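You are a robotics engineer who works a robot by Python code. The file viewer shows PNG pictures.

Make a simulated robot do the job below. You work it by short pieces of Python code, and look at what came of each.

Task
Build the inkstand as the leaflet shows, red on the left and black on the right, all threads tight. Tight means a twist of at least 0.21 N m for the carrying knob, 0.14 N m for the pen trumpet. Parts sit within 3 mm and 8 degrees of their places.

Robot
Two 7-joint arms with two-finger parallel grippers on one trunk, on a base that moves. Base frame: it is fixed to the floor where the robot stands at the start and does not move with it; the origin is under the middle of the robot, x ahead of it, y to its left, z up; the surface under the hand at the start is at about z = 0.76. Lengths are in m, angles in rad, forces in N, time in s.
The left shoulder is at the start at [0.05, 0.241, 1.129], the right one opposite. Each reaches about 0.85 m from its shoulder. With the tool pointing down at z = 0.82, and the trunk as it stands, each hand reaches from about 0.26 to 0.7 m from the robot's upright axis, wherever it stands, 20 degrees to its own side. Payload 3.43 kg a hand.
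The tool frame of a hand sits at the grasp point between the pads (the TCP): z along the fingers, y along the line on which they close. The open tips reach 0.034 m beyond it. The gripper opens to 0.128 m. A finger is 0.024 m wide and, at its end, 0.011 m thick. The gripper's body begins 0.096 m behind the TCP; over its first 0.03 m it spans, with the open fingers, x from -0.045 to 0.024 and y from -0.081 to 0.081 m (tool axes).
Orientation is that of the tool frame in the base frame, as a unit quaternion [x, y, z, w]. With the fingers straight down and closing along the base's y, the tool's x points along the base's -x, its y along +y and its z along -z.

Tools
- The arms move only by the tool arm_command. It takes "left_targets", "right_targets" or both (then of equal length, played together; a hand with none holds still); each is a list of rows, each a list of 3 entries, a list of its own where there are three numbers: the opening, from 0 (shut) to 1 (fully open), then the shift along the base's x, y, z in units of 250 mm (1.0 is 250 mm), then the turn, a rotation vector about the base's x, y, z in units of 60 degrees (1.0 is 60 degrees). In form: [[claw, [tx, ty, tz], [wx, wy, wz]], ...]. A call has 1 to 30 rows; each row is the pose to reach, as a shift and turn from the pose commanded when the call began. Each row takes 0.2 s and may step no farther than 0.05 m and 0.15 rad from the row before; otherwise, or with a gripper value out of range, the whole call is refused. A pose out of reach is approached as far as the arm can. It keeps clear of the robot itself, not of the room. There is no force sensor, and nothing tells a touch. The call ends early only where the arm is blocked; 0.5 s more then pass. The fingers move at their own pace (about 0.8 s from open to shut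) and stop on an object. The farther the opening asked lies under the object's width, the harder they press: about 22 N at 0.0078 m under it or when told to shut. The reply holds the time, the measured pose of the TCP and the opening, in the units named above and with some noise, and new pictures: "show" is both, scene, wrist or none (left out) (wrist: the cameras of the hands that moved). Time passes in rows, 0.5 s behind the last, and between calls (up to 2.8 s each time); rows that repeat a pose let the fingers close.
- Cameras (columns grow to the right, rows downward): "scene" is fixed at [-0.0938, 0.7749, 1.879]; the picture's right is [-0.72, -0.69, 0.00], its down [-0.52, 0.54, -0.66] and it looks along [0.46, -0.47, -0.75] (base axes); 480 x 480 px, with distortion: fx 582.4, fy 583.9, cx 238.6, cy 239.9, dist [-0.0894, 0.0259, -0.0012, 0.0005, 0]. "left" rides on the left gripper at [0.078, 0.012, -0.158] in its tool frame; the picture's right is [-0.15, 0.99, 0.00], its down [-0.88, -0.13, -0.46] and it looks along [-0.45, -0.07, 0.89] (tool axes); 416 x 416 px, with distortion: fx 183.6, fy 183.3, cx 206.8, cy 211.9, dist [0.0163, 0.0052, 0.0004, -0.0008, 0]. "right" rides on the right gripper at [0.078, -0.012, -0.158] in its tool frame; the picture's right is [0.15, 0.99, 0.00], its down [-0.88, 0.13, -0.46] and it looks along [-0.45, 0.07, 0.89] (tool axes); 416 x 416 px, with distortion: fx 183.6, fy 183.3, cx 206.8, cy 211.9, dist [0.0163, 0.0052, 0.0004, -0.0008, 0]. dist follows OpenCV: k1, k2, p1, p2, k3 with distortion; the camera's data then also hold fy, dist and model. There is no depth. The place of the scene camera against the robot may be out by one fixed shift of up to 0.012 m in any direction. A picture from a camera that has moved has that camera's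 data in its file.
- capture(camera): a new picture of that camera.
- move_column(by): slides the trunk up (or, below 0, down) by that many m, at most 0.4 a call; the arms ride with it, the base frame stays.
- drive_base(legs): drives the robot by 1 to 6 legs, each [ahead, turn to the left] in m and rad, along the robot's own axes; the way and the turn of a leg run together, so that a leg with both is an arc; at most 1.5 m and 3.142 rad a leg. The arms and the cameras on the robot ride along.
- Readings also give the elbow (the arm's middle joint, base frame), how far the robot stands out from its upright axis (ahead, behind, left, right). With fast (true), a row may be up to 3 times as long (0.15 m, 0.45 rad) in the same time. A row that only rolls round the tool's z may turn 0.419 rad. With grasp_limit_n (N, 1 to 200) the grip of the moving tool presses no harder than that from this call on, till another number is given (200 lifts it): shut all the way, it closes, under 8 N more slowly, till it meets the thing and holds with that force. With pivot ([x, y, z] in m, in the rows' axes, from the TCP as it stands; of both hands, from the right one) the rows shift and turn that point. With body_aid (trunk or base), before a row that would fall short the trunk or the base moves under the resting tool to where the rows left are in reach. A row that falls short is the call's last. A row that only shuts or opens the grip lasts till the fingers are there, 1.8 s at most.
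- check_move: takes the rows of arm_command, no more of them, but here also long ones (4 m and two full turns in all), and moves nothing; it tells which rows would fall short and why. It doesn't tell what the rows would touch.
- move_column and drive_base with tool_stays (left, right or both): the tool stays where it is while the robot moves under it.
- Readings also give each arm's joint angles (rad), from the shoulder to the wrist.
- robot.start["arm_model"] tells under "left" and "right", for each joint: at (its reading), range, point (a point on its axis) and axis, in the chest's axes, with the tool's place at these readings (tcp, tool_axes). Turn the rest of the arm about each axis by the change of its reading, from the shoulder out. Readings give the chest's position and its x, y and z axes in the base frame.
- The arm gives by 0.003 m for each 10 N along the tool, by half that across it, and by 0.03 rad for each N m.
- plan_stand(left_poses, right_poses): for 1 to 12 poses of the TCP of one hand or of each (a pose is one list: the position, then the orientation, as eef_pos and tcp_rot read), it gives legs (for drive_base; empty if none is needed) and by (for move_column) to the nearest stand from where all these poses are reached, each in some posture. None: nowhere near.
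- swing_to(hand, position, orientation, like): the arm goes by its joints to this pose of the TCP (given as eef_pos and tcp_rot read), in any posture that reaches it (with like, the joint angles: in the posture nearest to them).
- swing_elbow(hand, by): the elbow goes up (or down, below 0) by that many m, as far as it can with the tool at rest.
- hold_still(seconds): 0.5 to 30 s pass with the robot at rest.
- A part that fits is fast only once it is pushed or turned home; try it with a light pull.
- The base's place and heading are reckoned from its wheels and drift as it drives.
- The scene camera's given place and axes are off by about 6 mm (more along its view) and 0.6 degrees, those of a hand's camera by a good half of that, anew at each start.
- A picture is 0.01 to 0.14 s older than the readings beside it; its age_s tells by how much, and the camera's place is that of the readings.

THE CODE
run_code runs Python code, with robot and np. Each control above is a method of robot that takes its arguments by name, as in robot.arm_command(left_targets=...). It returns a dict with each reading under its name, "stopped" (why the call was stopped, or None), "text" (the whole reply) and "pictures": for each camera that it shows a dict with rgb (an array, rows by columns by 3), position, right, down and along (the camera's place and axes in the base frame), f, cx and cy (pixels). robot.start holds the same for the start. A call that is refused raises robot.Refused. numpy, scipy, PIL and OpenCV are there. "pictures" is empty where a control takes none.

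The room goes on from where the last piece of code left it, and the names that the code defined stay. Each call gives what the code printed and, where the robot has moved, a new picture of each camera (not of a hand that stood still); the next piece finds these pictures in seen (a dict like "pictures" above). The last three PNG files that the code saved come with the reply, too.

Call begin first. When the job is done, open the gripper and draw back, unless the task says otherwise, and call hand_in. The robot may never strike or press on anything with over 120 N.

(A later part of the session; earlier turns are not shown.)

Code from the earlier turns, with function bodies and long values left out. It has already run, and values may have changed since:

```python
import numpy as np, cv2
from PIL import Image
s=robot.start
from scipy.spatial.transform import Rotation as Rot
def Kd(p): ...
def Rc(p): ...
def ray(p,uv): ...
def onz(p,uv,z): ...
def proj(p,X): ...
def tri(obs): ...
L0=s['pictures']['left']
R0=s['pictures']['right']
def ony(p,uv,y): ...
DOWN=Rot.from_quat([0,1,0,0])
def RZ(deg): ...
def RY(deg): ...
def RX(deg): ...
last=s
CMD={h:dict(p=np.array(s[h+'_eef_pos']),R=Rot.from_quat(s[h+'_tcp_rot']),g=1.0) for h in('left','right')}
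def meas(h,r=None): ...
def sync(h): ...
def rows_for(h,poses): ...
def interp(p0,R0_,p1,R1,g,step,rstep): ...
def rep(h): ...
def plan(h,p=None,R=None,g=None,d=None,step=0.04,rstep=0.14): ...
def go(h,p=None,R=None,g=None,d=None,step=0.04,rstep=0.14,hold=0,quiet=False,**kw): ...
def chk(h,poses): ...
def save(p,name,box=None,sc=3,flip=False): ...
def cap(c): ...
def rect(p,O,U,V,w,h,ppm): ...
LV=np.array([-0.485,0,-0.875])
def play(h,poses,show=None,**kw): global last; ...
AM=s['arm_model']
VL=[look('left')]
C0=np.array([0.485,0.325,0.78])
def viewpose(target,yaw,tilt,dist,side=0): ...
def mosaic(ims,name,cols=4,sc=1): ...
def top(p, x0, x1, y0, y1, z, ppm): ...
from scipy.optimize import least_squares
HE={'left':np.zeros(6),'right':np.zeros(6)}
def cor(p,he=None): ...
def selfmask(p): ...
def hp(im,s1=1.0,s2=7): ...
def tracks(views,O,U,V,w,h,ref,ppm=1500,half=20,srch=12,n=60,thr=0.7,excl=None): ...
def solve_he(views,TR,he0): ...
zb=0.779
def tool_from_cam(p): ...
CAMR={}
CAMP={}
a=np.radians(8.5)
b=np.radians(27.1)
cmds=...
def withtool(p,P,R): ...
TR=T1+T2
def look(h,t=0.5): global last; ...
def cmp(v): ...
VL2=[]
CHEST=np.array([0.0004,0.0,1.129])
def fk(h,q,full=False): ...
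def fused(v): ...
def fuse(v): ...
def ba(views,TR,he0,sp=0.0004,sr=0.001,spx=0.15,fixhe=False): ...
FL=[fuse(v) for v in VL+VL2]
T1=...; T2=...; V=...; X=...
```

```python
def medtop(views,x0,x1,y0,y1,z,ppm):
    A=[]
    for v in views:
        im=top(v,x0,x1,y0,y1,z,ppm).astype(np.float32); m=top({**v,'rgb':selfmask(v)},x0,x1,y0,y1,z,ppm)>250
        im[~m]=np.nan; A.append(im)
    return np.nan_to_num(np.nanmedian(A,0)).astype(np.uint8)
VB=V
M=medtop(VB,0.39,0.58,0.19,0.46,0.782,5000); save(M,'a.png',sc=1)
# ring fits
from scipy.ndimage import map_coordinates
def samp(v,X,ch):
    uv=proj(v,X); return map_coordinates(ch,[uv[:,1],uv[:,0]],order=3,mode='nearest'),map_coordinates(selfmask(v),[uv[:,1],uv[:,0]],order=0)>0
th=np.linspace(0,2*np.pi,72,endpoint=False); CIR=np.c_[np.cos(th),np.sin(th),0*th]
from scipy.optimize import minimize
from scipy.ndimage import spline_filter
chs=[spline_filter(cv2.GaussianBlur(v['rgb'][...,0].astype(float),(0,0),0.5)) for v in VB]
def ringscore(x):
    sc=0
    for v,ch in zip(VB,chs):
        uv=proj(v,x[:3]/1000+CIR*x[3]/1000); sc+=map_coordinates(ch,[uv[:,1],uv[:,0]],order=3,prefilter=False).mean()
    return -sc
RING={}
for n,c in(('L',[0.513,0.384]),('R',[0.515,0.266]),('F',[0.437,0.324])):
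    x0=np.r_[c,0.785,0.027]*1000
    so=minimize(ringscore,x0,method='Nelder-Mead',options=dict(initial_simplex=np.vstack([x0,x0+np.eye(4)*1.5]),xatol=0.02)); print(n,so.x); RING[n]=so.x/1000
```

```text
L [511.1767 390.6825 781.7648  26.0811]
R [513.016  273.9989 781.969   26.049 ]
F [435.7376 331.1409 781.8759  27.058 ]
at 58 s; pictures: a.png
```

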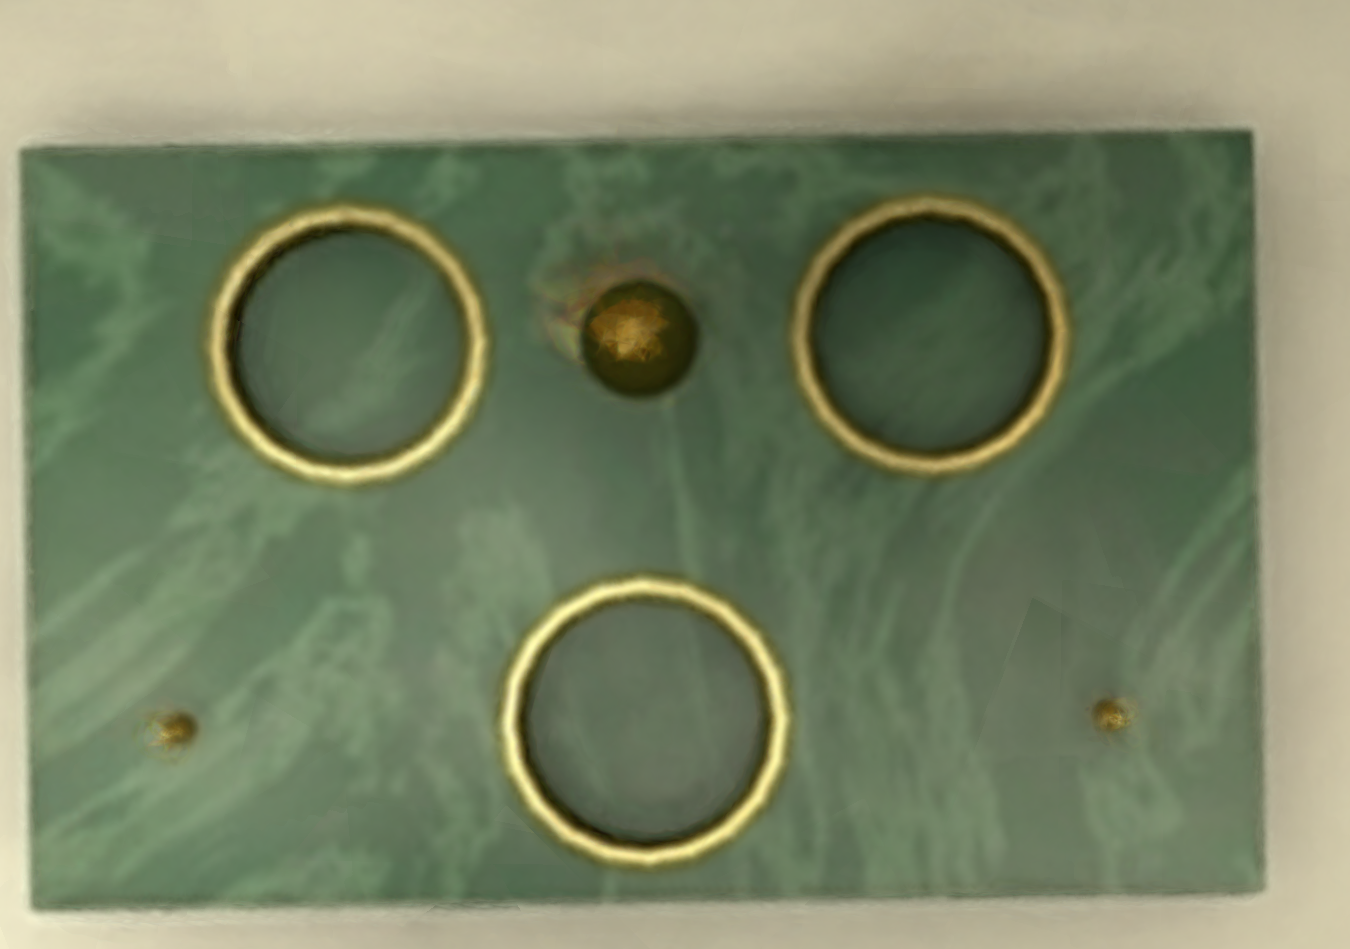

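```python
go('left',[0.45,0.36,1.0],DOWN)
VR=[]
for P,R in [([0.47,-0.15,0.98],DOWN),([0.55,-0.12,0.98],RY(-25)*DOWN),([0.58,-0.10,0.98],RZ(20)*RY(-40)*DOWN),([0.58,-0.28,0.99],RY(-35)*DOWN),([0.52,-0.33,0.93],RY(-10)*DOWN),([0.46,-0.33,0.91],RZ(-45)*DOWN),([0.5,-0.25,0.92],RZ(-90)*DOWN)]:
    if not go('right',P,R): break
    VR.append(look('right'))
mosaic([v['rgb'][:300][::-1,::-1] for v in VR],'a.png',cols=3,sc=1.5)
```

```text
left p [0.4507 0.3607 1.0016] err mm [0.7 0.7 1.6] rot err deg [-0.23  0.34 -0.11] gap 0.1282 q [-0.703, 2.162, 0.747, 1.698, -1.133, 1.475, -2.639] t 59.5
right p [ 0.4701 -0.1514  0.9798] err mm [ 0.1 -1.4 -0.2] rot err deg [0.11 0.23 0.11] gap 0.1282 q [1.707, 0.611, -1.477, 1.669, -1.436, 1.731, -2.068] t 60.7
right p [ 0.5511 -0.121   0.9795] err mm [ 1.1 -1.  -0.5] rot err deg [ 0.02 -0.18 -0.11] gap 0.1282 q [1.703, 0.564, -1.531, 1.745, -1.848, 1.494, -1.955] t 62.4
right p [ 0.5782 -0.1     0.9815] err mm [-1.8  0.   1.5] rot err deg [0.1  0.24 0.15] gap 0.1282 q [1.63, 0.679, -1.532, 1.847, -2.039, 1.168, -2.227] t 64.0
right p [ 0.5803 -0.281   0.9906] err mm [ 0.3 -1.   0.6] rot err deg [ 0.22 -0.17  0.07] gap 0.1282 q [1.676, 1.004, -1.527, 1.843, -1.943, 1.276, -2.255] t 66.0
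right p [ 0.5199 -0.329   0.9301] err mm [-0.1  1.   0.1] rot err deg [ 0.23 -0.21  0.02] gap 0.1282 q [1.637, 1.025, -1.55, 1.669, -1.63, 1.501, -2.498] t 67.6
right p [ 0.4589 -0.3301  0.9112] err mm [-1.1 -0.1  1.2] rot err deg [-0.03 -0.36  0.08] gap 0.1282 q [1.583, 1.079, -1.545, 1.768, -1.562, 1.6, -1.667] t 69.7
right p [ 0.5022 -0.2498  0.9212] err mm [2.2 0.2 1.2] rot err deg [ 0.08  0.08 -0.32] gap 0.1282 q [1.587, 0.81, -1.522, 1.611, -1.555, 1.63, -0.761] t 71.9
at 72 s; pictures: scene, right, left, a.png
```

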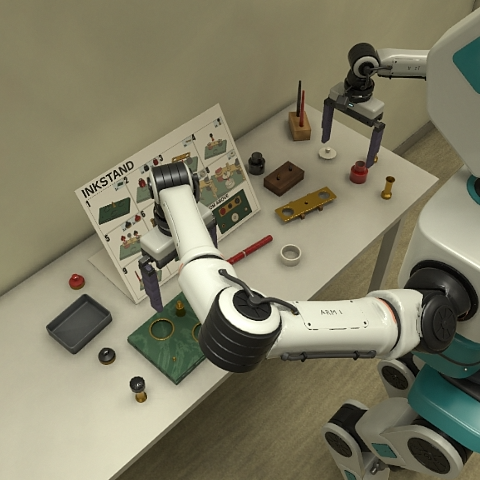

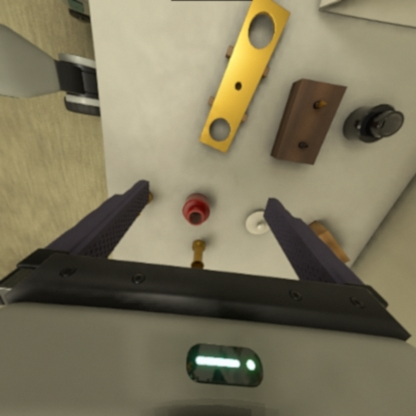

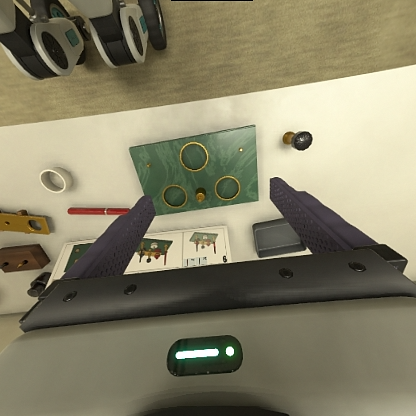

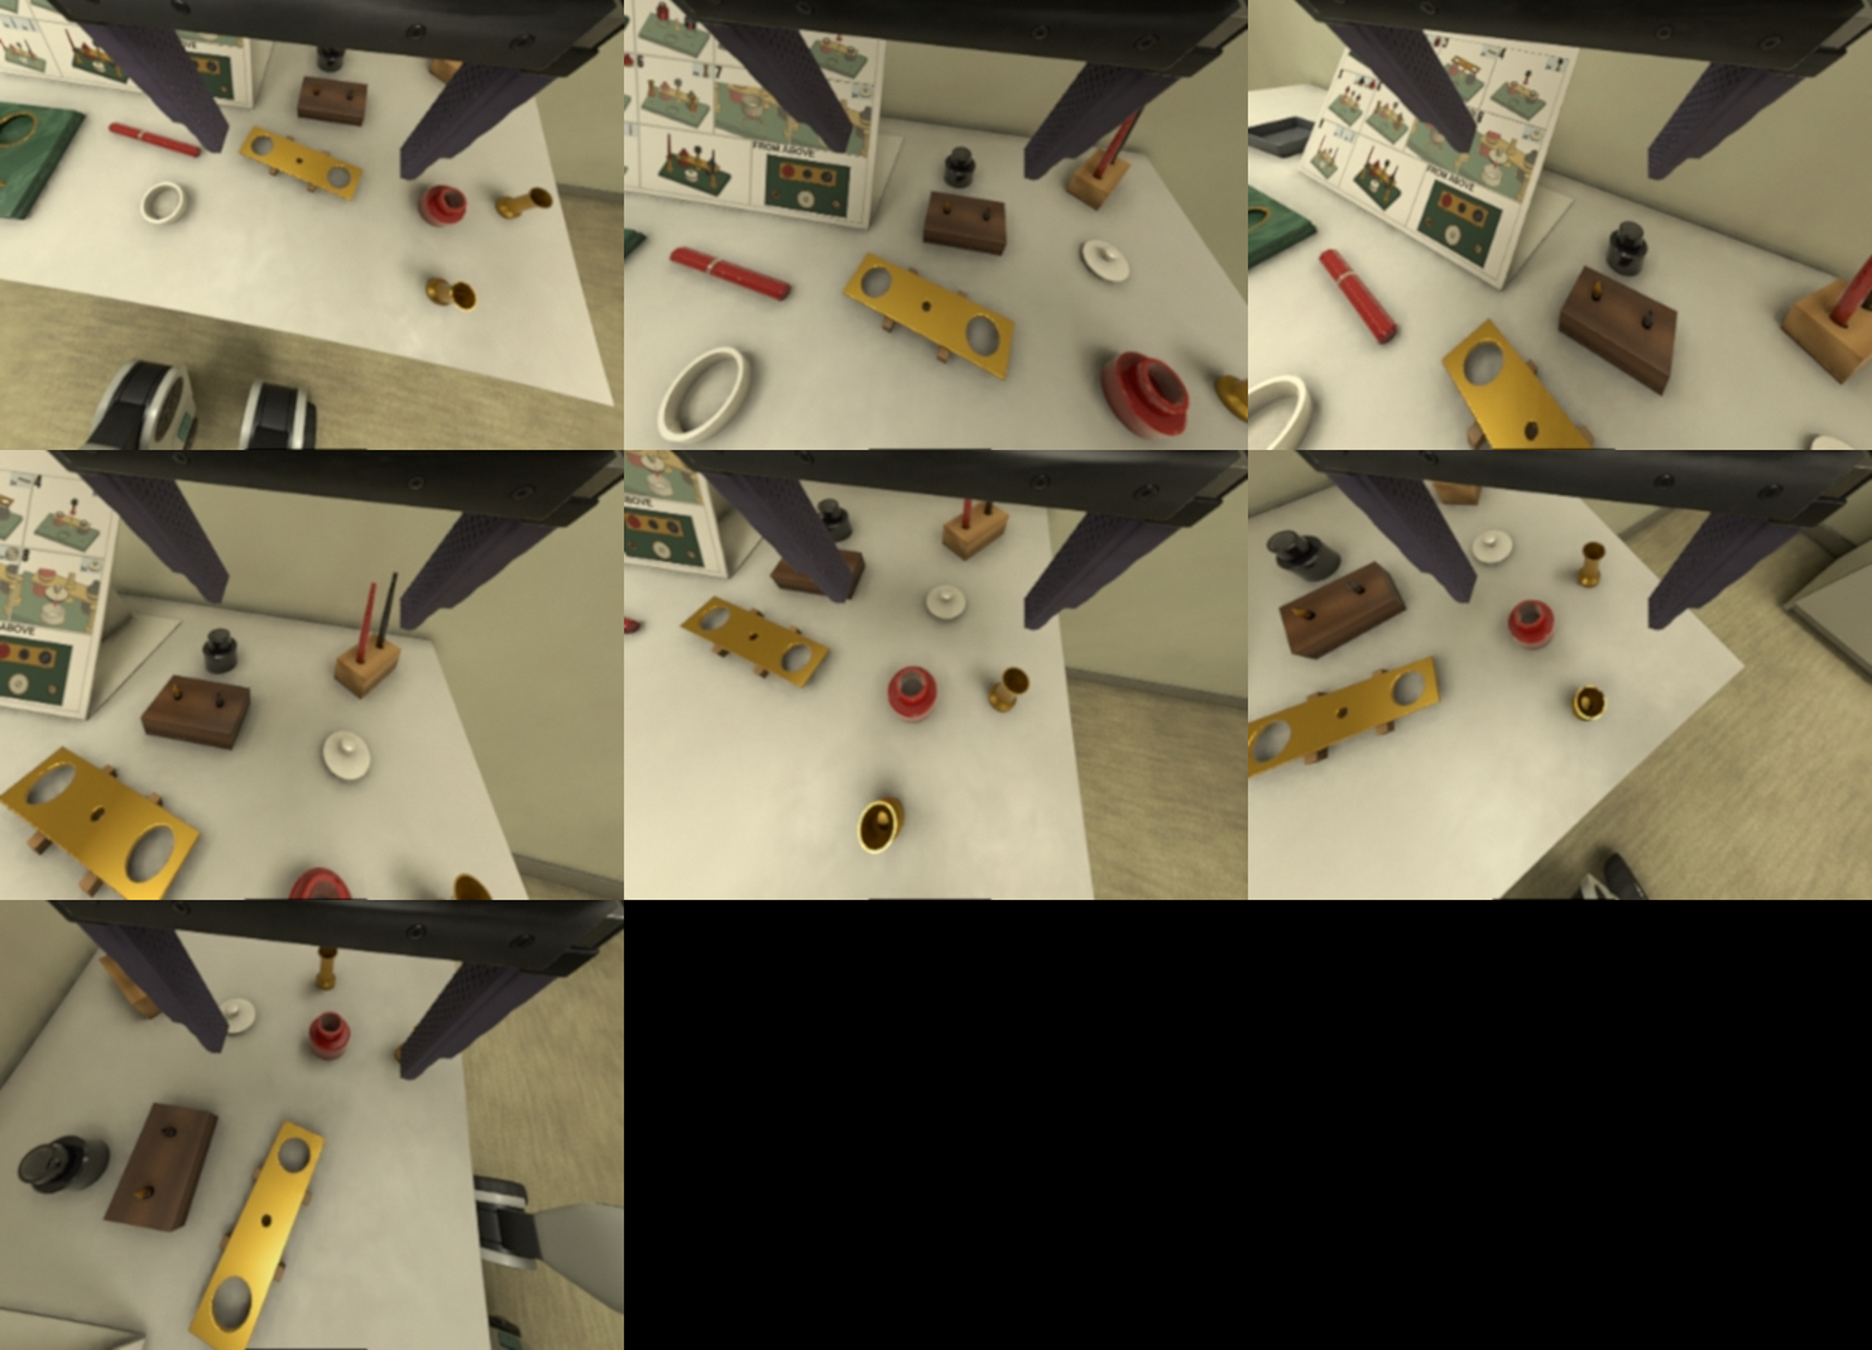

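```python
for P,R in [([0.52,-0.12,0.92],RZ(-135)*DOWN),([0.5,-0.08,0.92],RZ(-180)*DOWN),([0.5,-0.1,0.92],RZ(-225)*DOWN),([0.52,-0.08,0.92],RZ(-270)*DOWN),([0.5,-0.05,1.0],RZ(-180)*DOWN),([0.52,-0.08,0.96],RZ(-90)*DOWN),([0.55,-0.1,0.92],RZ(-40)*RY(-10)*DOWN),([0.56,-0.08,0.9],RY(-15)*DOWN)]:
    if not go('right',P,R,quiet=True): break
    VR.append(look('right'))
mosaic([v['rgb'][:300][::-1,::-1] for v in VR[7:]],'a.png',cols=4,sc=1)
FR=[fuse(v) for v in VR]
XL=X[len(T1):]; c=XL.mean(0); n=np.linalg.svd(XL-c)[2][2]; print(c,n,np.std((XL-c)@n))
mosaic([top(cor(v),0.47,0.70,-0.26,-0.02,0.775,1400) for v in FR],'b.png',cols=5)
```

```text
[0.6425 0.268  0.8235] [ 0.8657 -0.0179 -0.5003] 0.00012817418873659926
at 92 s; pictures: scene, right, a.png, b.png
```

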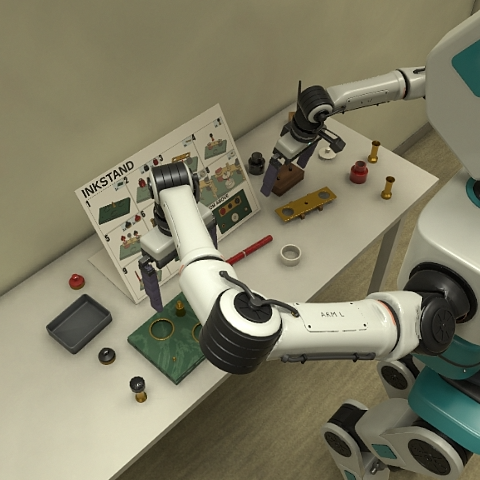

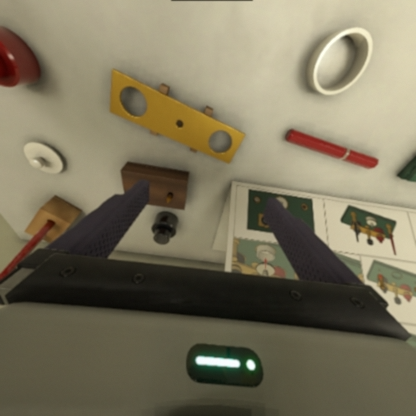

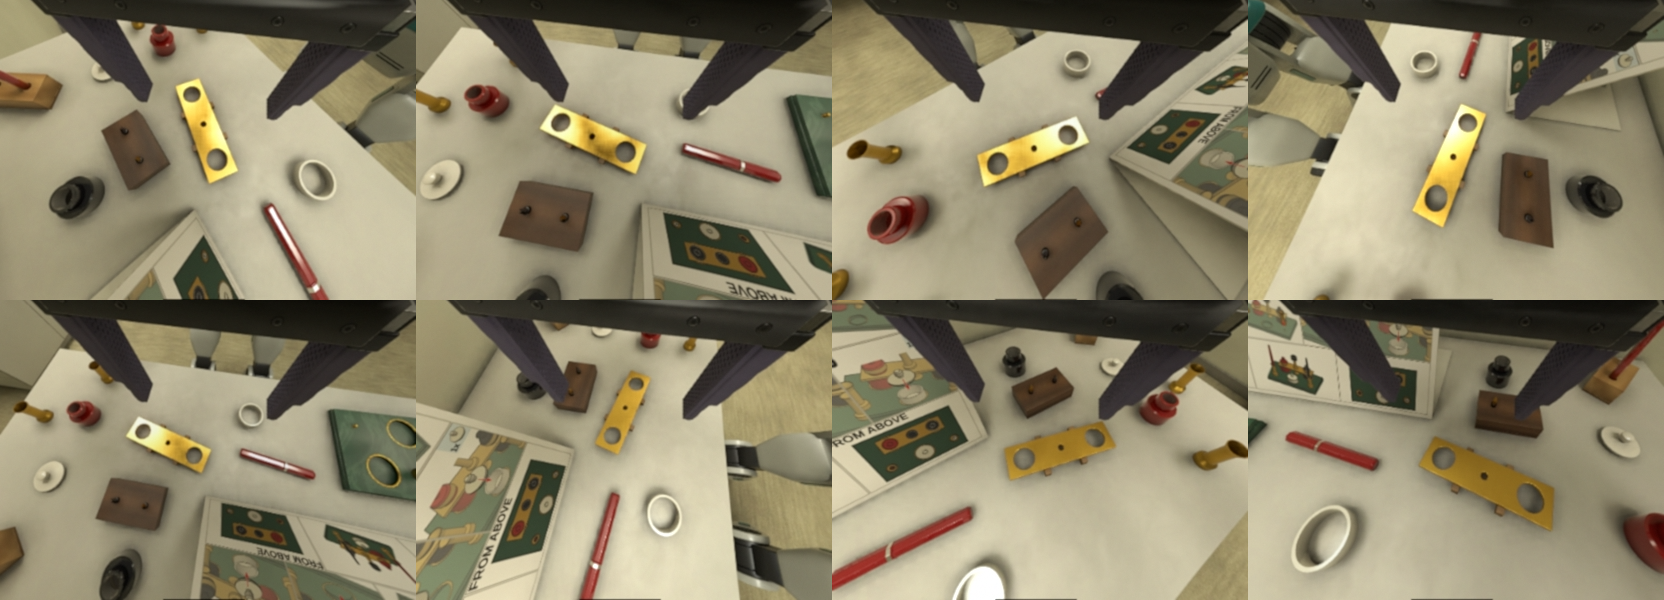

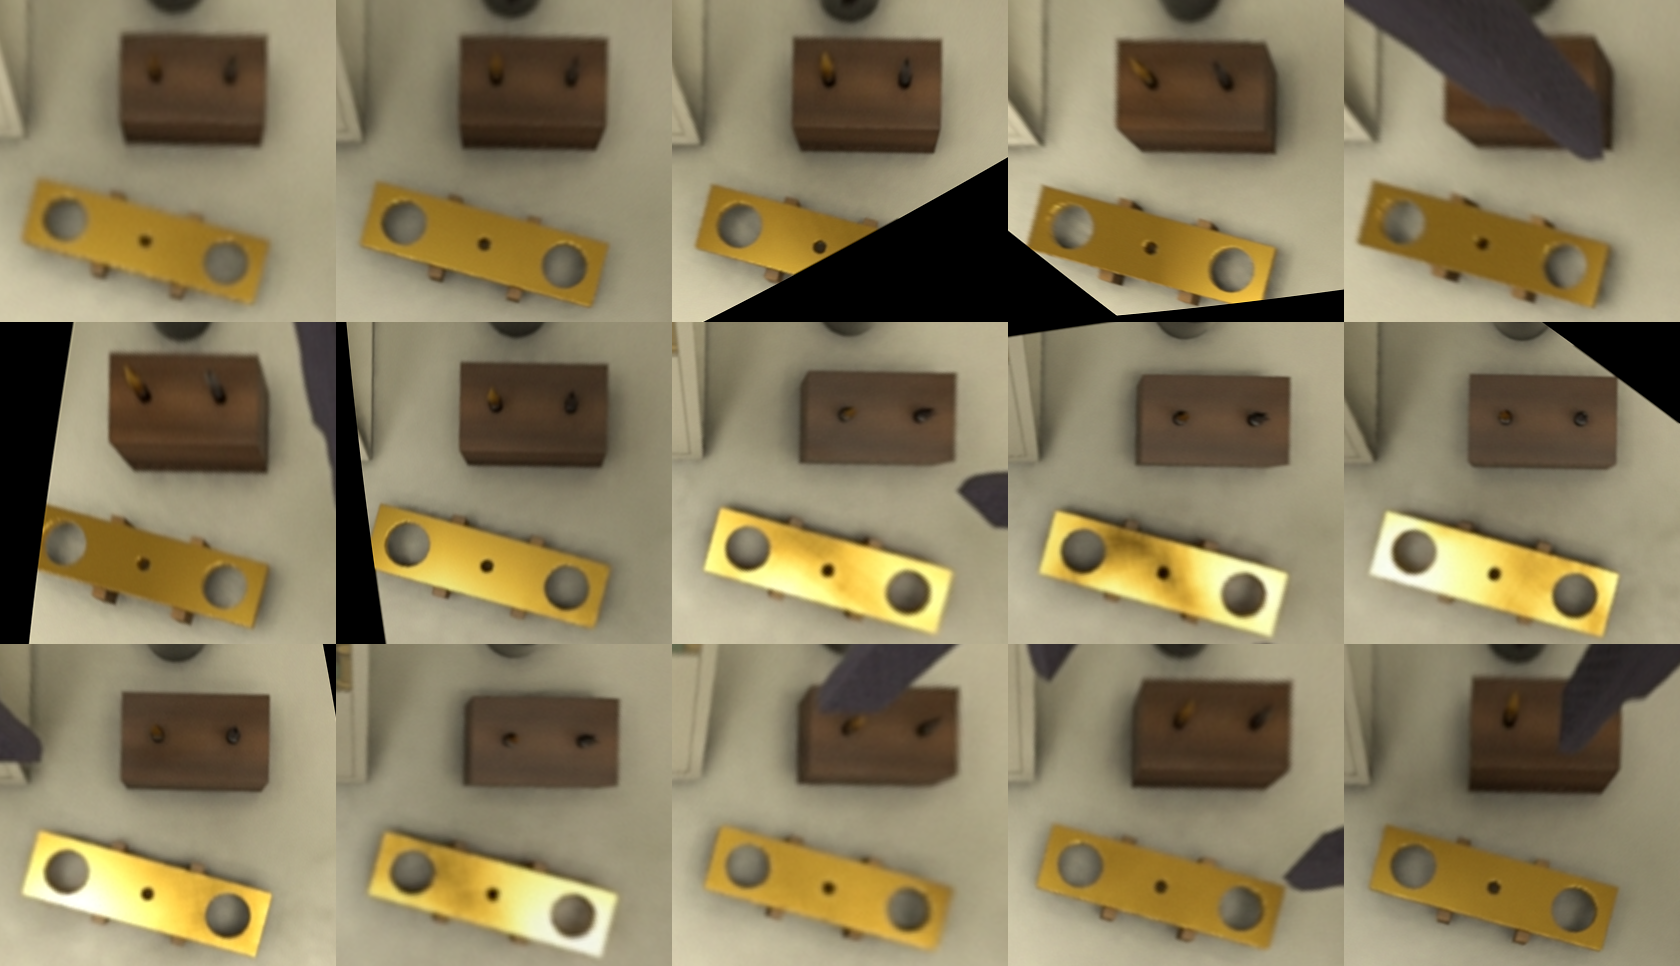

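```python
LN=n*np.sign(-n[0]); LC=c
LU=np.cross([0,0,1],LN); LU/=np.linalg.norm(LU); LU*=np.sign(-LU[1]); LVv=np.cross(LN,LU); LVv*=np.sign(-LVv[2])
hp0=hp
def hpc(im,s1=1.0,s2=10):
    f=im.astype(np.float32); g=(f[...,0]-f[...,2])/(f[...,0]+20)
    return cv2.GaussianBlur(g,(0,0),s1)-cv2.GaussianBlur(g,(0,0),s2)
V=[cor(v) for v in FR]
for it in range(2):
    hp=hpc
    T3=tracks(V,[0.60,-0.0,0.775],[0,-1,0],[-1,0,0],0.26,0.15,6,half=22,srch=12,n=12,thr=0.65,excl=[([0.62,-0.16,0.775],0.055)])
    hp=hp0
    T4=tracks(V,LC+LU*0.05-LVv*0.14,LU,LVv,0.29,0.23,1,half=20,srch=12,n=70)
    HE['right'],XR,V=ba(FR,T3+T4,HE['right'])
    print(len(T3),len(T4),XR[:len(T3),2]); dd=(XR[len(T3):]-LC)@LN; print('plane dist',np.percentile(dd,[10,50,90]))
VRb=V
print('cam in tool',CAMP['right']+CAMR['right']@HE['right'][:3])
save(medtop(VRb,0.47,0.70,-0.26,-0.02,np.median(XR[:len(T3),2]),4000),'a.png',sc=1)
```

```text
he mm [ 0.4135 -1.1813  3.8371] deg [ 0.4474 -0.4457  0.1528] sd [0.2159 0.4116 0.506 ] [0.0461 0.0458 0.0538] med 0.07556253853193345 482
view dev rms mm [0.2829 0.2866 0.3601] [0.0273 0.0324 0.0299]
12 48 [0.7769 0.7758 0.776  0.768  0.7698 0.7702 0.7748 0.7743 0.7739 0.7717
 0.7722 0.7749]
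plane dist [-0.0006  0.      0.0003]
he mm [ 0.3039 -1.1965  3.8949] deg [ 0.4473 -0.4287  0.1665] sd [0.2125 0.4081 0.5053] [0.044  0.0453 0.0536] med 0.06939813312104157 492
view dev rms mm [0.263  0.255  0.3869] [0.0304 0.0353 0.022 ]
12 51 [0.7773 0.7755 0.7759 0.7673 0.7695 0.77   0.7752 0.7747 0.7746 0.7741
 0.7723 0.7748]
plane dist [-0.0007 -0.      0.0003]
cam in tool [ 0.0773 -0.0116 -0.154 ]
at 92 s; pictures: a.png
```

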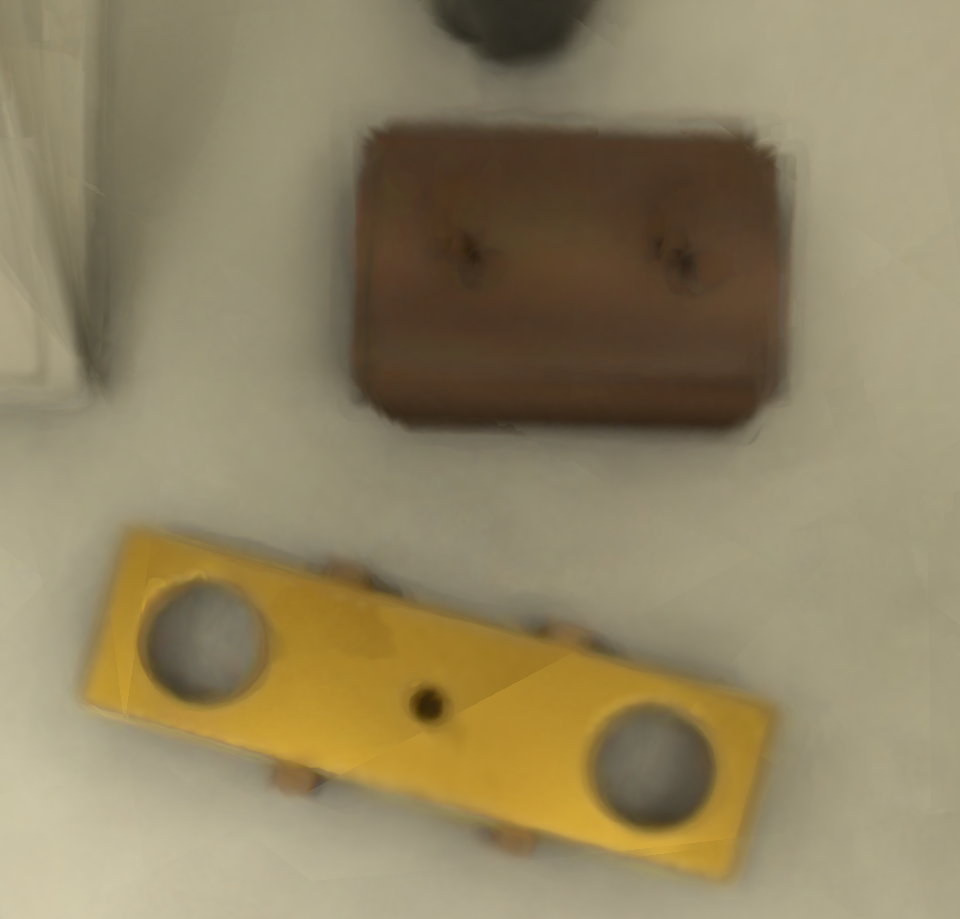

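```python
def side(v,xy,z0=0.74,z1=0.86,w=0.08,ppm=3000,grid=True):
    d=np.r_[np.array(xy)[:2]-v['position'][:2],0]; d/=np.linalg.norm(d); U=np.cross(d,[0,0,1])
    im=rect(v,np.r_[np.array(xy)[:2],z1]-U*w/2,U,[0,0,-1],w,z1-z0,ppm).copy()
    if grid:
        cx=int(round(w/2*ppm)); im[::6,cx]=(0,255,255)
        for z in np.arange(np.ceil(z0*100)/100,z1,0.01):
            y=int(round((z1-z)*ppm))
            if y<im.shape[0]:
                im[y,:12]=(0,0,255); im[y,cx-3:cx+4]=(0,255,255); cv2.putText(im,'%d'%round(z*1000),(13,y+4),0,0.35,(0,0,255),1)
        for k in np.arange(-int(w*50),int(w*50)+1):
            x=int(round(cx+k*0.01*ppm))
            if 0<=x<im.shape[1]: im[-8:,x]=(0,0,255)
    return im,U
def axisfit(views,xy,z0,z1,w=0.07,ppm=2000,verbose=True,feat=None):
    xy=np.array(xy,float)
    for it in range(3):
        A=[];b=[]
        for v in views:
            hd=np.linalg.norm(xy-v['position'][:2])
            if hd<0.03: continue
            im,U=side(v,xy,z0,z1,w,ppm,False)
            m,_=side({**v,'rgb':selfmask(v)},xy,z0,z1,w*0.8,ppm,False)
            if m.min()<250: continue
            f=im.astype(np.float32)
            g=f[...,2] if feat is None else feat(f)
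            bg=np.median(np.r_[g[:,:6],g[:,-6:]]); g=np.clip((bg-g)/bg,0.25,0.55) if feat is None else g
            gx=cv2.Sobel(g,cv2.CV_32F,1,0); n=gx.shape[1]
            cc=sum(np.convolve(r,-r) for r in gx); k0=int(round(w*ppm)); k=k0-40+cc[k0-40:k0+41].argmax()
            k=k+0.5*(cc[k-1]-cc[k+1])/(cc[k-1]-2*cc[k]+cc[k+1])
            A.append(U[:2]); b.append(k/2/ppm-w/2)
        A=np.array(A);b=np.array(b)
        so=least_squares(lambda x:(A@x-b)*1000,np.zeros(2),loss='soft_l1',f_scale=0.3,x_scale=1e-3); xy=xy+so.x
    if verbose: print(xy,'res mm',np.round(so.fun,1))
    return xy
OB={}
OB['red']=axisfit(VRb,[0.495,-0.32],0.76,0.81,0.08)
OB['black']=axisfit(VRb,[0.715,-0.148],0.78,0.82,0.08)
OB['t1']=axisfit(VRb,[0.398,-0.318],0.76,0.82,0.05)
OB['t2']=axisfit(VRb,[0.51,-0.415],0.76,0.82,0.05)
mosaic([side(VRb[i],OB[k])[0] for k,ii in(('red',(0,1,6,9,13,8)),('black',(1,2,3,5,6,14)),('t1',(0,13,11,12,4,7)),('t2',(0,4,5,8,11,13))) for i in ii],'a.png',cols=6)
```

```text
[ 0.4892 -0.3145] res mm [-0.3  0.2 -0.1 -0.1 -0.1  0.1]
[ 0.7179 -0.1479] res mm [-0.3 -0.2  0.   0.3  0.2  0.2 -0.1 -0.1]
[ 0.3933 -0.3114] res mm [-0.2 -0.1  0.1]
[ 0.5033 -0.4065] res mm [-0.4  0.1  0.1  0.1]
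at 92 s; pictures: a.png
```

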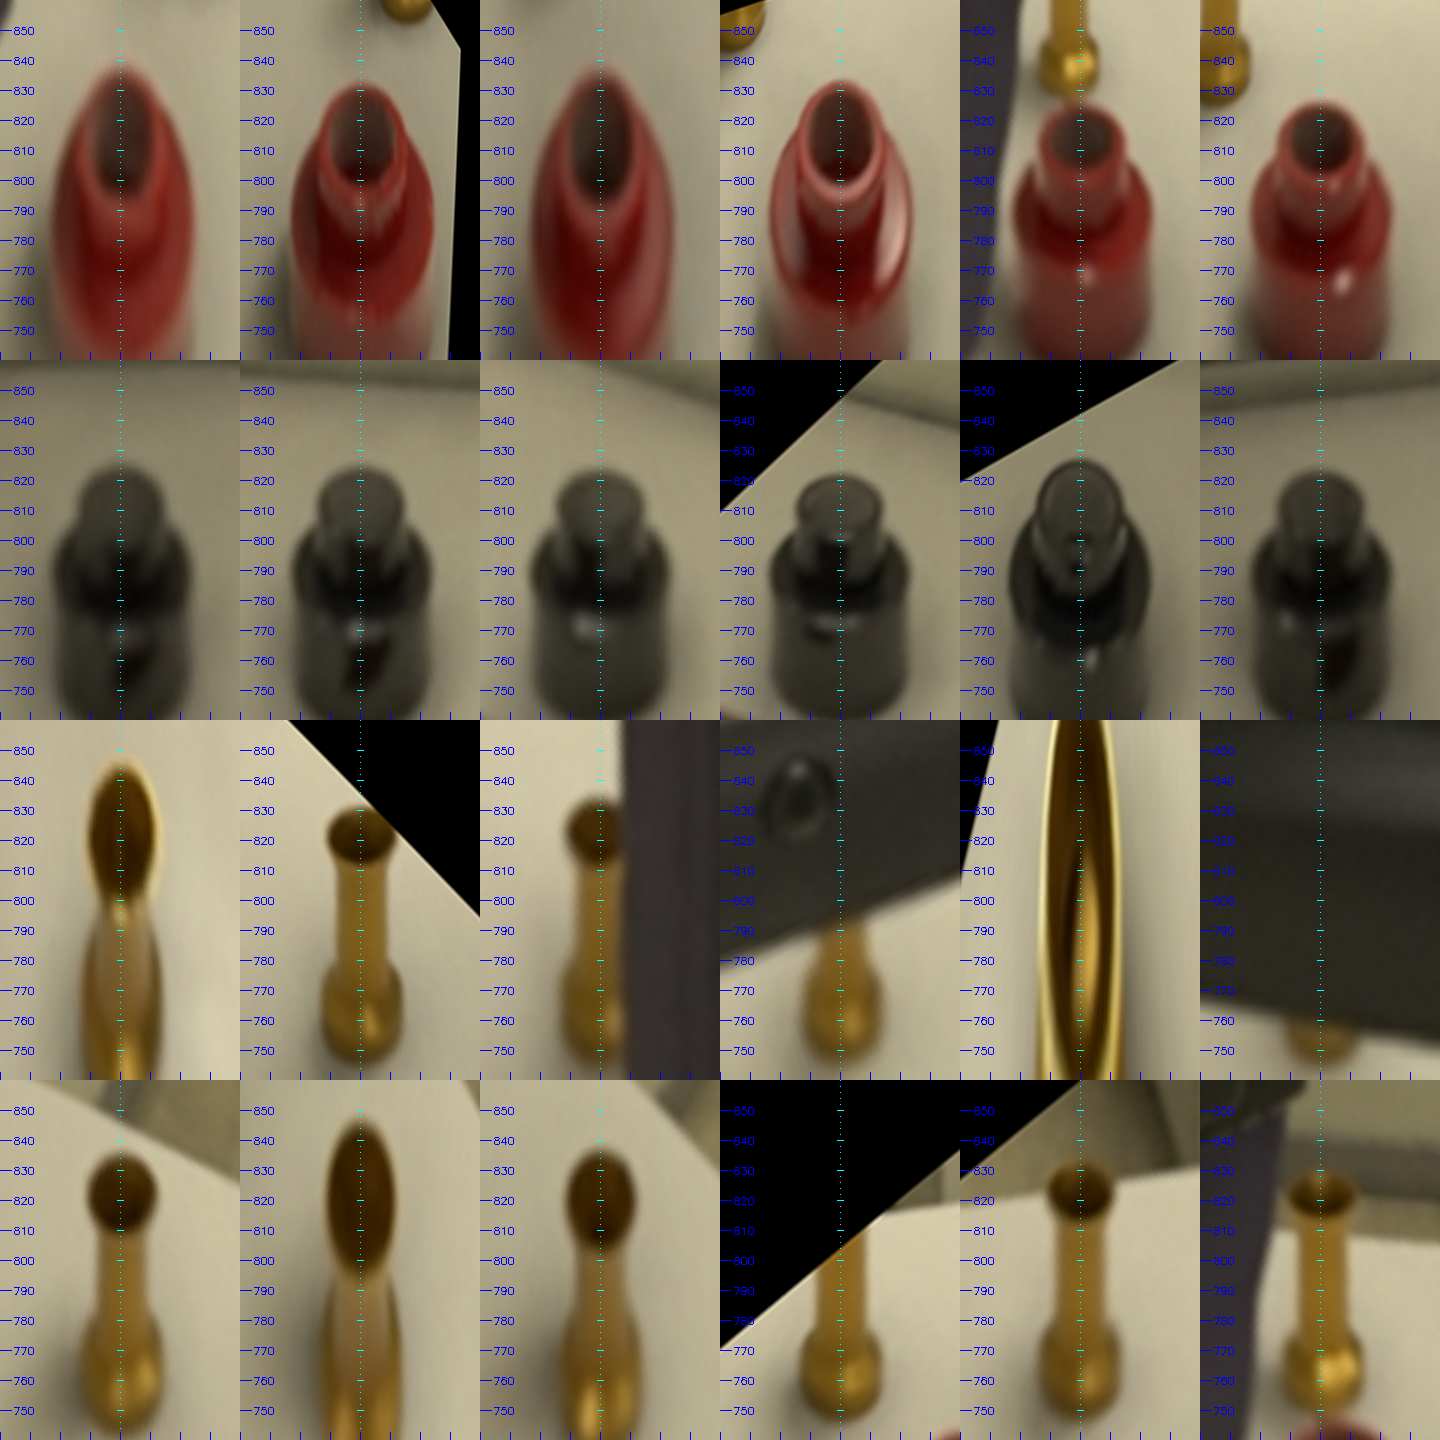

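```python
def ik(h,P,R,q0,wq=0.02):
    lo,hi=np.array(AM[h]['range']).T
    def f(q):
        p,r=fk(h,q); return np.r_[(p-P)*10,(r*R.inv()).as_rotvec()*2,wq*0.1*(q-q0)]
    so=least_squares(f,np.clip(q0,lo+.03,hi-.03),bounds=(lo+.02,hi-.02))
    p,r=fk(h,so.x); return so.x,np.linalg.norm(p-P)*1000
qr=np.array([1.6,0.6,-1.5,1.7,-1.5,1.6,-2.0]); ql=np.array([-0.9,2.35,0.6,1.65,-1.1,1.1,-2.5]); qm=np.array([1.6,0.6,1.5,1.7,1.5,1.6,2.0])
print('left joints',last['left_joint angles'])
for nm,P in dict(mid1=[0.43,0.13,0.82],mid2=[0.42,0.0,0.82],yoke=[0.524,-0.127,0.81],ringR=[0.513,0.274,0.83],post=[0.512,0.332,0.9],studL=[0.434,0.425,0.85],knob=[0.43,0.525,0.85]).items():
    print(nm)
    for h,q0 in(('right',qr),('left',ql),('left',qm),('left',qm*np.array([1,1,-1,1,-1,1,-1]))):
        q,e=ik(h,np.array(P),DOWN,q0); print('   ',h,np.round(q,2),round(e,1),'elbow',fk(h,q,True)[2][3])
POST=np.array([0.5121,0.3323]); SL=np.array([0.4341,0.4247]); SR=np.array([0.4367,0.2377])
OB['knob']=axisfit(VB,[0.425,0.53],0.76,0.84,0.06)
OB['blid']=axisfit(VB,[0.55,0.52],0.76,0.78,0.06)
mosaic([side(VB[i],xy,0.75,0.86,0.07,3500)[0] for xy,ii in((POST,(9,10,11,13)),(SL,(9,10,11)),(SR,(13,)),(OB['knob'],(9,5,8,11)),(OB['blid'],(9,3,11,13))) for i in ii],'a.png',cols=8)
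```

```text
left joints [-0.717, 2.159, 0.763, 1.696, -1.14, 1.482, -2.634]
mid1
    right [ 1.44 -0.21 -1.65  1.14 -1.67  1.47 -1.79] 0.0 elbow [ 0.3466 -0.1572  1.088 ]
    left [-1.13  2.55  0.82  1.98 -1.41  0.87 -1.94] 26.1 elbow [0.2959 0.403  1.2292]
    left [ 1.92 -0.38  2.55  1.41  1.1   1.26  2.44] 72.8 elbow [0.3305 0.1361 1.2128]
    left [ 1.44  0.62 -1.64  1.84 -1.72  1.46 -1.91] 0.0 elbow [0.3122 0.4042 1.0919]
mid2
    right [ 1.44  0.23 -1.64  1.63 -1.71  1.48 -1.73] 0.0 elbow [ 0.3539 -0.2918  1.0864]
    left [-1.13  2.55  0.91  2.1  -1.47  0.71 -1.77] 88.9 elbow [0.2959 0.402  1.2307]
    left [ 1.53 -0.38  2.55  0.44  0.93  1.64  2.98] 98.8 elbow [0.3413 0.1361 1.0998]
    left [ 1.44  0.23 -1.64  1.63 -1.71  1.48 -1.73] 0.0 elbow [0.3539 0.2917 1.0865]
yoke
    right [ 1.44  0.45 -1.63  1.39 -1.67  1.43 -2.19] 0.0 elbow [ 0.3357 -0.3575  1.089 ]
    left [-1.13  2.55  0.93  2.   -1.45  0.51 -1.85] 198.4 elbow [0.2959 0.4018 1.2311]
    left [ 1.37 -0.38  2.55  0.07  1.01  1.37  2.98] 69.3 elbow [0.3332 0.1361 1.055 ]
    left [ 1.4  -0.38 -1.57  0.55 -1.71  1.45 -2.21] 3.2 elbow [0.3264 0.1072 1.0803]
ringR
    right [ 1.4  -0.38 -1.57  0.8  -1.75  1.21 -1.96] 54.7 elbow [ 0.3267 -0.1072  1.0819]
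    left [-1.13  2.54  0.65  1.53 -1.1   0.98 -2.53] 0.0 elbow [0.2953 0.4055 1.2264]
    left [ 2.03 -0.38  2.55  1.51  0.96  0.91  2.45] 1.9 elbow [0.3192 0.1361 1.2441]
    left [ 1.46  0.82 -1.61  1.53 -1.64  1.45 -2.43] 0.0 elbow [0.2752 0.454  1.1036]
post
    right [ 1.54 -0.38 -1.57  0.86 -1.63  1.14 -1.89] 78.3 elbow [ 0.3305 -0.1072  1.12  ]
    left [-0.97  2.4   0.65  1.52 -1.07  1.15 -2.68] 0.0 elbow [0.2557 0.4406 1.2496]
    left [ 2.07 -0.38  2.3   1.52  1.03  1.12  2.31] 0.0 elbow [0.3149 0.1395 1.2564]
    left [ 1.57  0.94 -1.55  1.52 -1.57  1.59 -2.56] 0.0 elbow [0.2499 0.4792 1.1292]
studL
    right [ 1.35 -0.38 -1.57  1.05 -1.83  0.98 -1.7 ] 116.8 elbow [ 0.324  -0.1072  1.068 ]
    left [-0.83  2.07  0.44  1.72 -1.28  1.08 -2.75] 0.0 elbow [0.1787 0.5087 1.2209]
    left [ 1.64 -0.38  1.79  1.72  1.54  1.37  1.81] 0.0 elbow [0.345  0.1438 1.1444]
    left [ 1.48  1.29 -1.6   1.72 -1.61  1.46 -2.7 ] 0.0 elbow [0.1555 0.5333 1.1191]
knob
    right [ 1.28 -0.38 -1.57  1.07 -1.92  0.79 -1.66] 181.5 elbow [ 0.3188 -0.1072  1.0482]
    left [-1.13  1.81  0.89  1.52 -1.47  1.33 -2.98] 2.5 elbow [0.136  0.5385 1.1554]
    left [ 1.51 -0.09  1.63  1.49  1.63  1.5   1.74] 0.0 elbow [0.3602 0.2333 1.1079]
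    left [ 1.61  1.37 -1.75  1.51 -1.57  1.43 -2.98] 2.3 elbow [0.1316 0.5409 1.1285]
[0.4308 0.5239] res mm [ 0.   0.  -0.1 -0.1  0.1 -0.   0.   0.1  0. ]
[0.5559 0.5129] res mm [ 0.1  0.1 -0.  -0.2  0.  -0.1  0.1 -0. ]
at 92 s; pictures: a.png
```

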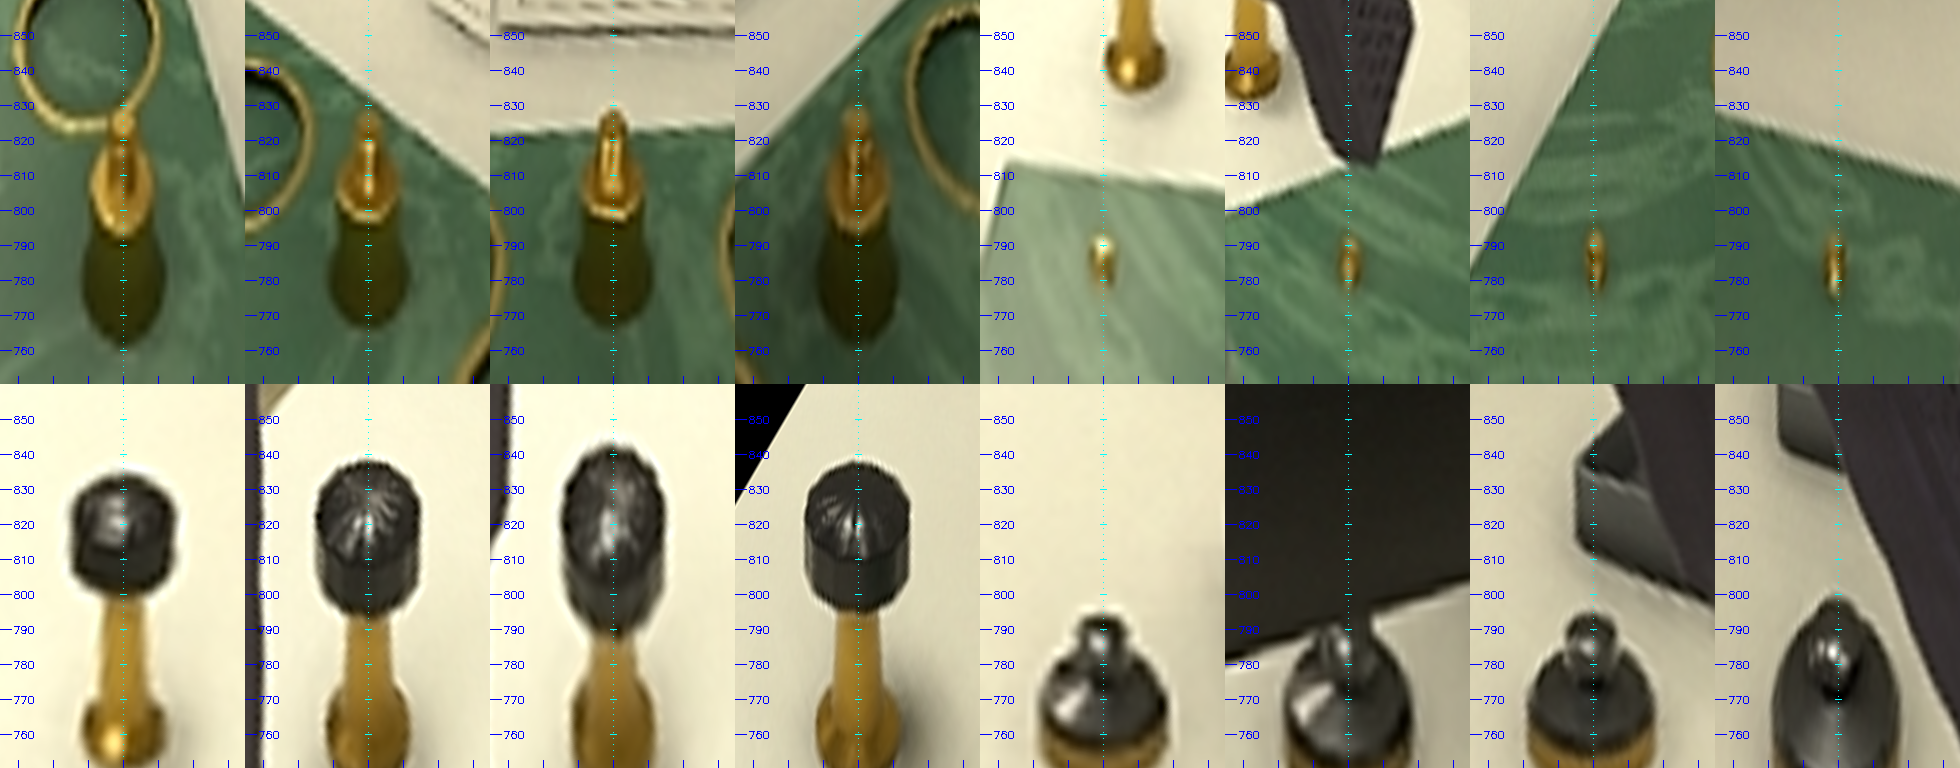

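```python
go('right',[0.47,-0.25,0.98],DOWN)
go('left',[0.36,0.47,1.05],RZ(40)*DOWN)
q0=np.array(last['left_joint angles'])
q1,e=ik('left',np.array([0.36,0.47,1.05]),RZ(40)*DOWN,np.array([1.7,1.3,-1.5,1.7,-1.4,1.6,-2.0])); print(q1,e)
for t in np.linspace(0,1,9):
    p_,R_,Pj,_=fk('left',q0+(q1-q0)*t,True); print(p_,R_.apply([0,0,1]),Pj[3])
```

```text
right p [ 0.4674 -0.2506  0.9811] err mm [-2.6 -0.6  1.1] rot err deg [ 0.23 -0.23  0.  ] gap 0.1282 q [1.749, 0.867, -1.517, 1.723, -1.428, 1.735, -2.271] t 93.6
left p [0.3583 0.4716 1.0501] err mm [-1.7  1.6  0.1] rot err deg [-0.44  0.21  0.13] gap 0.1282 q [-0.251, 1.77, 0.616, 1.761, -1.293, 1.88, -2.119] t 95.1
[ 2.2563  1.4495 -1.8077  1.7769 -1.3919  1.9871 -2.0882] 0.0008727763954696896
[0.3594 0.4705 1.0555] [-0.0035 -0.0072 -1.    ] [0.0842 0.5427 1.1953]
[0.3445 0.4884 1.0517] [ 0.0029 -0.0258 -0.9997] [0.0659 0.5462 1.1853]
[0.335  0.4969 1.0432] [ 0.007  -0.058  -0.9983] [0.0554 0.5489 1.1708]
[0.332  0.4969 1.0336] [ 0.0084 -0.0921 -0.9957] [0.0533 0.5506 1.1556]
[0.335  0.4909 1.0263] [ 0.0067 -0.1167 -0.9932] [0.0586 0.5513 1.1434]
[0.342  0.4819 1.0236] [ 0.0026 -0.1226 -0.9925] [0.069  0.5511 1.137 ]
[0.3501 0.4734 1.0269] [-0.0013 -0.1047 -0.9945] [0.0813 0.5501 1.1381]
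[0.3569 0.4686 1.0359] [-0.0025 -0.0624 -0.9981] [0.0919 0.5485 1.1466]
[0.36 0.47 1.05] [ 0. -0. -1.] [0.0973 0.5465 1.1614]
at 95 s; pictures: scene, right, left
```

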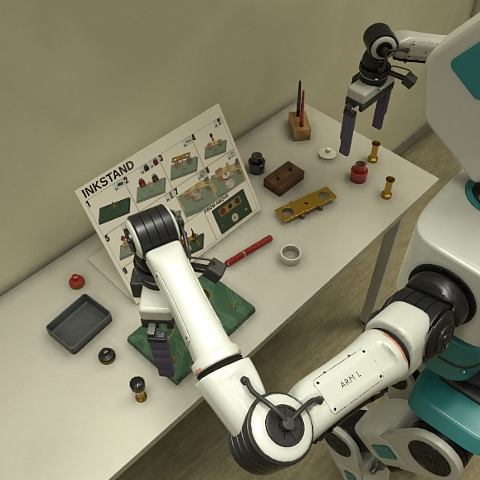

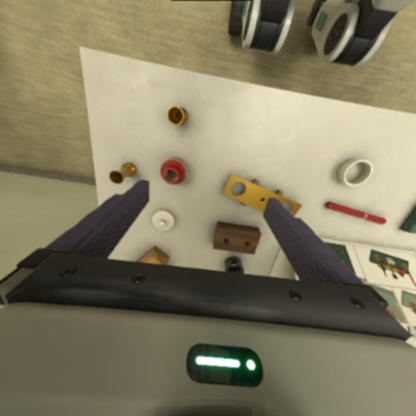

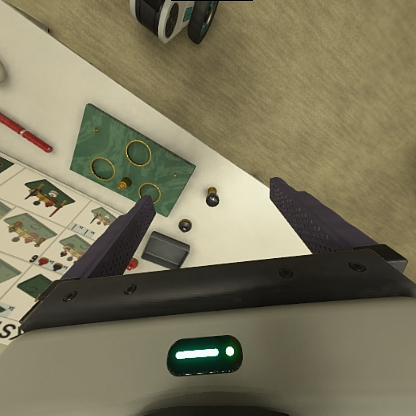

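```python
print(last['chest position'],last['trunk travel left (down, up)'])
last=robot.swing_to(hand='left',position=[0.36,0.47,1.05],orientation=list((RZ(40)*DOWN).as_quat()),like=[1.9,1.42,-1.55,1.78,-1.45,1.9,-2.1])
print(last['text'])
CMD['left'].update(p=np.array([0.36,0.47,1.05]),R=RZ(40)*DOWN)
go('left',[0.45,0.3,0.98],DOWN)
v=look('left');cmp(v)
```

```text
[-0.0012, -0.001, 1.1244] [-0.296, 0.106]
time: 100.1
left_eef_pos: [0.3597, 0.4703, 1.0501]
left_tcp_rot: [-0.341, 0.94, -0.001, -0.001]
left_finger_gap: 0.1282
left_joint angles: [1.386, 1.456, -0.918, 1.803, -1.475, 2.03, -2.079]
left_elbow: [0.1069, 0.548, 1.1523]
right_eef_pos: [0.4675, -0.2505, 0.9809]
right_tcp_rot: [-0.001, 1.0, 0.0, 0.001]
right_finger_gap: 0.1282
right_joint angles: [1.635, 0.871, -1.443, 1.74, -1.499, 1.737, -2.264]
right_elbow: [0.2634, -0.4654, 1.1652]
trunk travel left (down, up): [-0.296, 0.106]
robot x, y, heading: [-0.0014, -0.0038, 0.003]
stands out: [0.516, 0.28, 0.606, 0.531]
chest position: [-0.0001, -0.0001, 1.1493]
chest axes: [[1.0, 0.0, 0.0], [0.0, 1.0, 0.0], [0.0, 0.0, 1.0]]
left p [0.4514 0.2989 0.9792] err mm [ 1.4 -1.1 -0.8] rot err deg [ 0.11  0.57 -0.23] gap 0.1282 q [1.323, 0.953, -1.03, 1.792, -1.637, 1.936, -2.356] t 101.8
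cam [ 2.3 -1.5 -0.1] [0.   0.36 0.02] | eef [ 1.3 -0.7 -0.5] [-0.11  0.34  0.  ] | fk [  0.9  -0.8 -20.6] [-0.08  0.45 -0.04] | ch [-0.0001, -0.0001, 1.1493] [1.321, 0.956, -1.028, 1.794, -1.635, 1.934, -2.354]
at 102 s; pictures: scene, left
```

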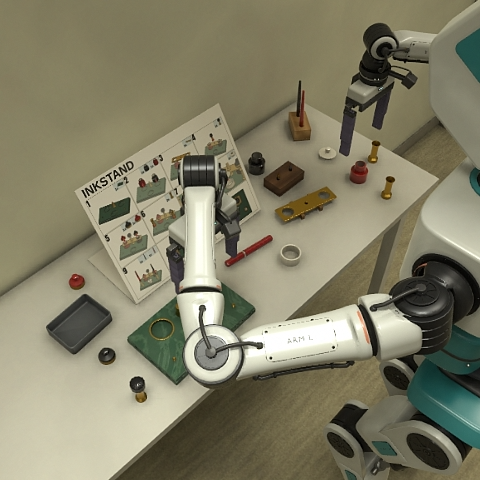

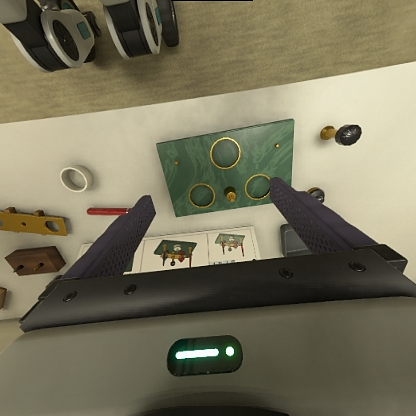

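```python
def fused(v):
    h=v['hand']; P,R=fk(h,v['q'])
    if 'rd' in v: P=P+[0,0,v['rd']['chest position'][2]-CHEST[2]]
    L=[tool_from_cam(v),(P,R)]
    if 'rd' in v: L.append(meas(h,v['rd']))
    return np.mean([l[0] for l in L],0),Rot.from_quat([l[1].as_quat() for l in L]).mean()
def see(h,pr=True):
    v=cor(fuse(look(h))); P,R=v['tool']; c=v['cmd']
    if pr: print(h,'fused',P,'err',np.round((P-c[0])*1000,1),np.round(np.degrees((R*c[1].inv()).as_rotvec()),2),'gap',v['rd'][h+'_finger_gap'],'q',v['q'])
    return v
def G(mm): return mm/128.2
def grip(h,g,n=1,**kw):
    c=CMD[h]; ok=play(h,[(c['p'],c['R'],g)]*n,**kw); print('gap',last[h+'_finger_gap']); return ok
def overlay(v,curves,name,box=None,sc=4,flip=True):
    box=box or (0,0,416,300)
    im=cv2.resize(v['rgb'][box[1]:box[3],box[0]:box[2]],None,fx=sc,fy=sc,interpolation=cv2.INTER_CUBIC)
    for C in curves:
        uv=(proj(v,np.array(C).reshape(-1,3))-box[:2]+0.5)*sc-0.5
        for u in uv: cv2.circle(im,(int(round(u[0])),int(round(u[1]))),1,(0,255,255),-1)
    if flip: im=im[::-1,::-1]
    if name: Image.fromarray(np.ascontiguousarray(im)).save(name)
    return im
def circ(xy,z,r,n=2): return np.r_[np.array(xy)[:2],z]+CIR[::n]*r
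LPARK=[0.42,0.38,1.0]; RPARK=[0.42,-0.33,1.0]
go('left',LPARK,quiet=True)
go('right',np.r_[OB['red'],0.88],DOWN,g=G(66))
v=see('right')
overlay(v,[circ(OB['red'],0.812,0.0145),circ(OB['red'],0.79,0.023),circ(OB['t1'],0.822,0.0115),circ(OB['t2'],0.822,0.0115)],'a.png',sc=3)
```

```text
right p [ 0.4884 -0.3162  0.8799] err mm [-0.8 -1.7 -0.1] rot err deg [0.11 0.11 0.23] gap 0.0659 q [1.45, 0.967, -1.508, 1.632, -1.637, 1.539, -2.48] t 104.5
right fused [ 0.4892 -0.315   0.8805] err [ 0.  -0.5  0.5] [0.1  0.08 0.12] gap 0.0659 q [1.45, 0.967, -1.508, 1.634, -1.639, 1.539, -2.477]
at 105 s; pictures: scene, right, left, a.png
```

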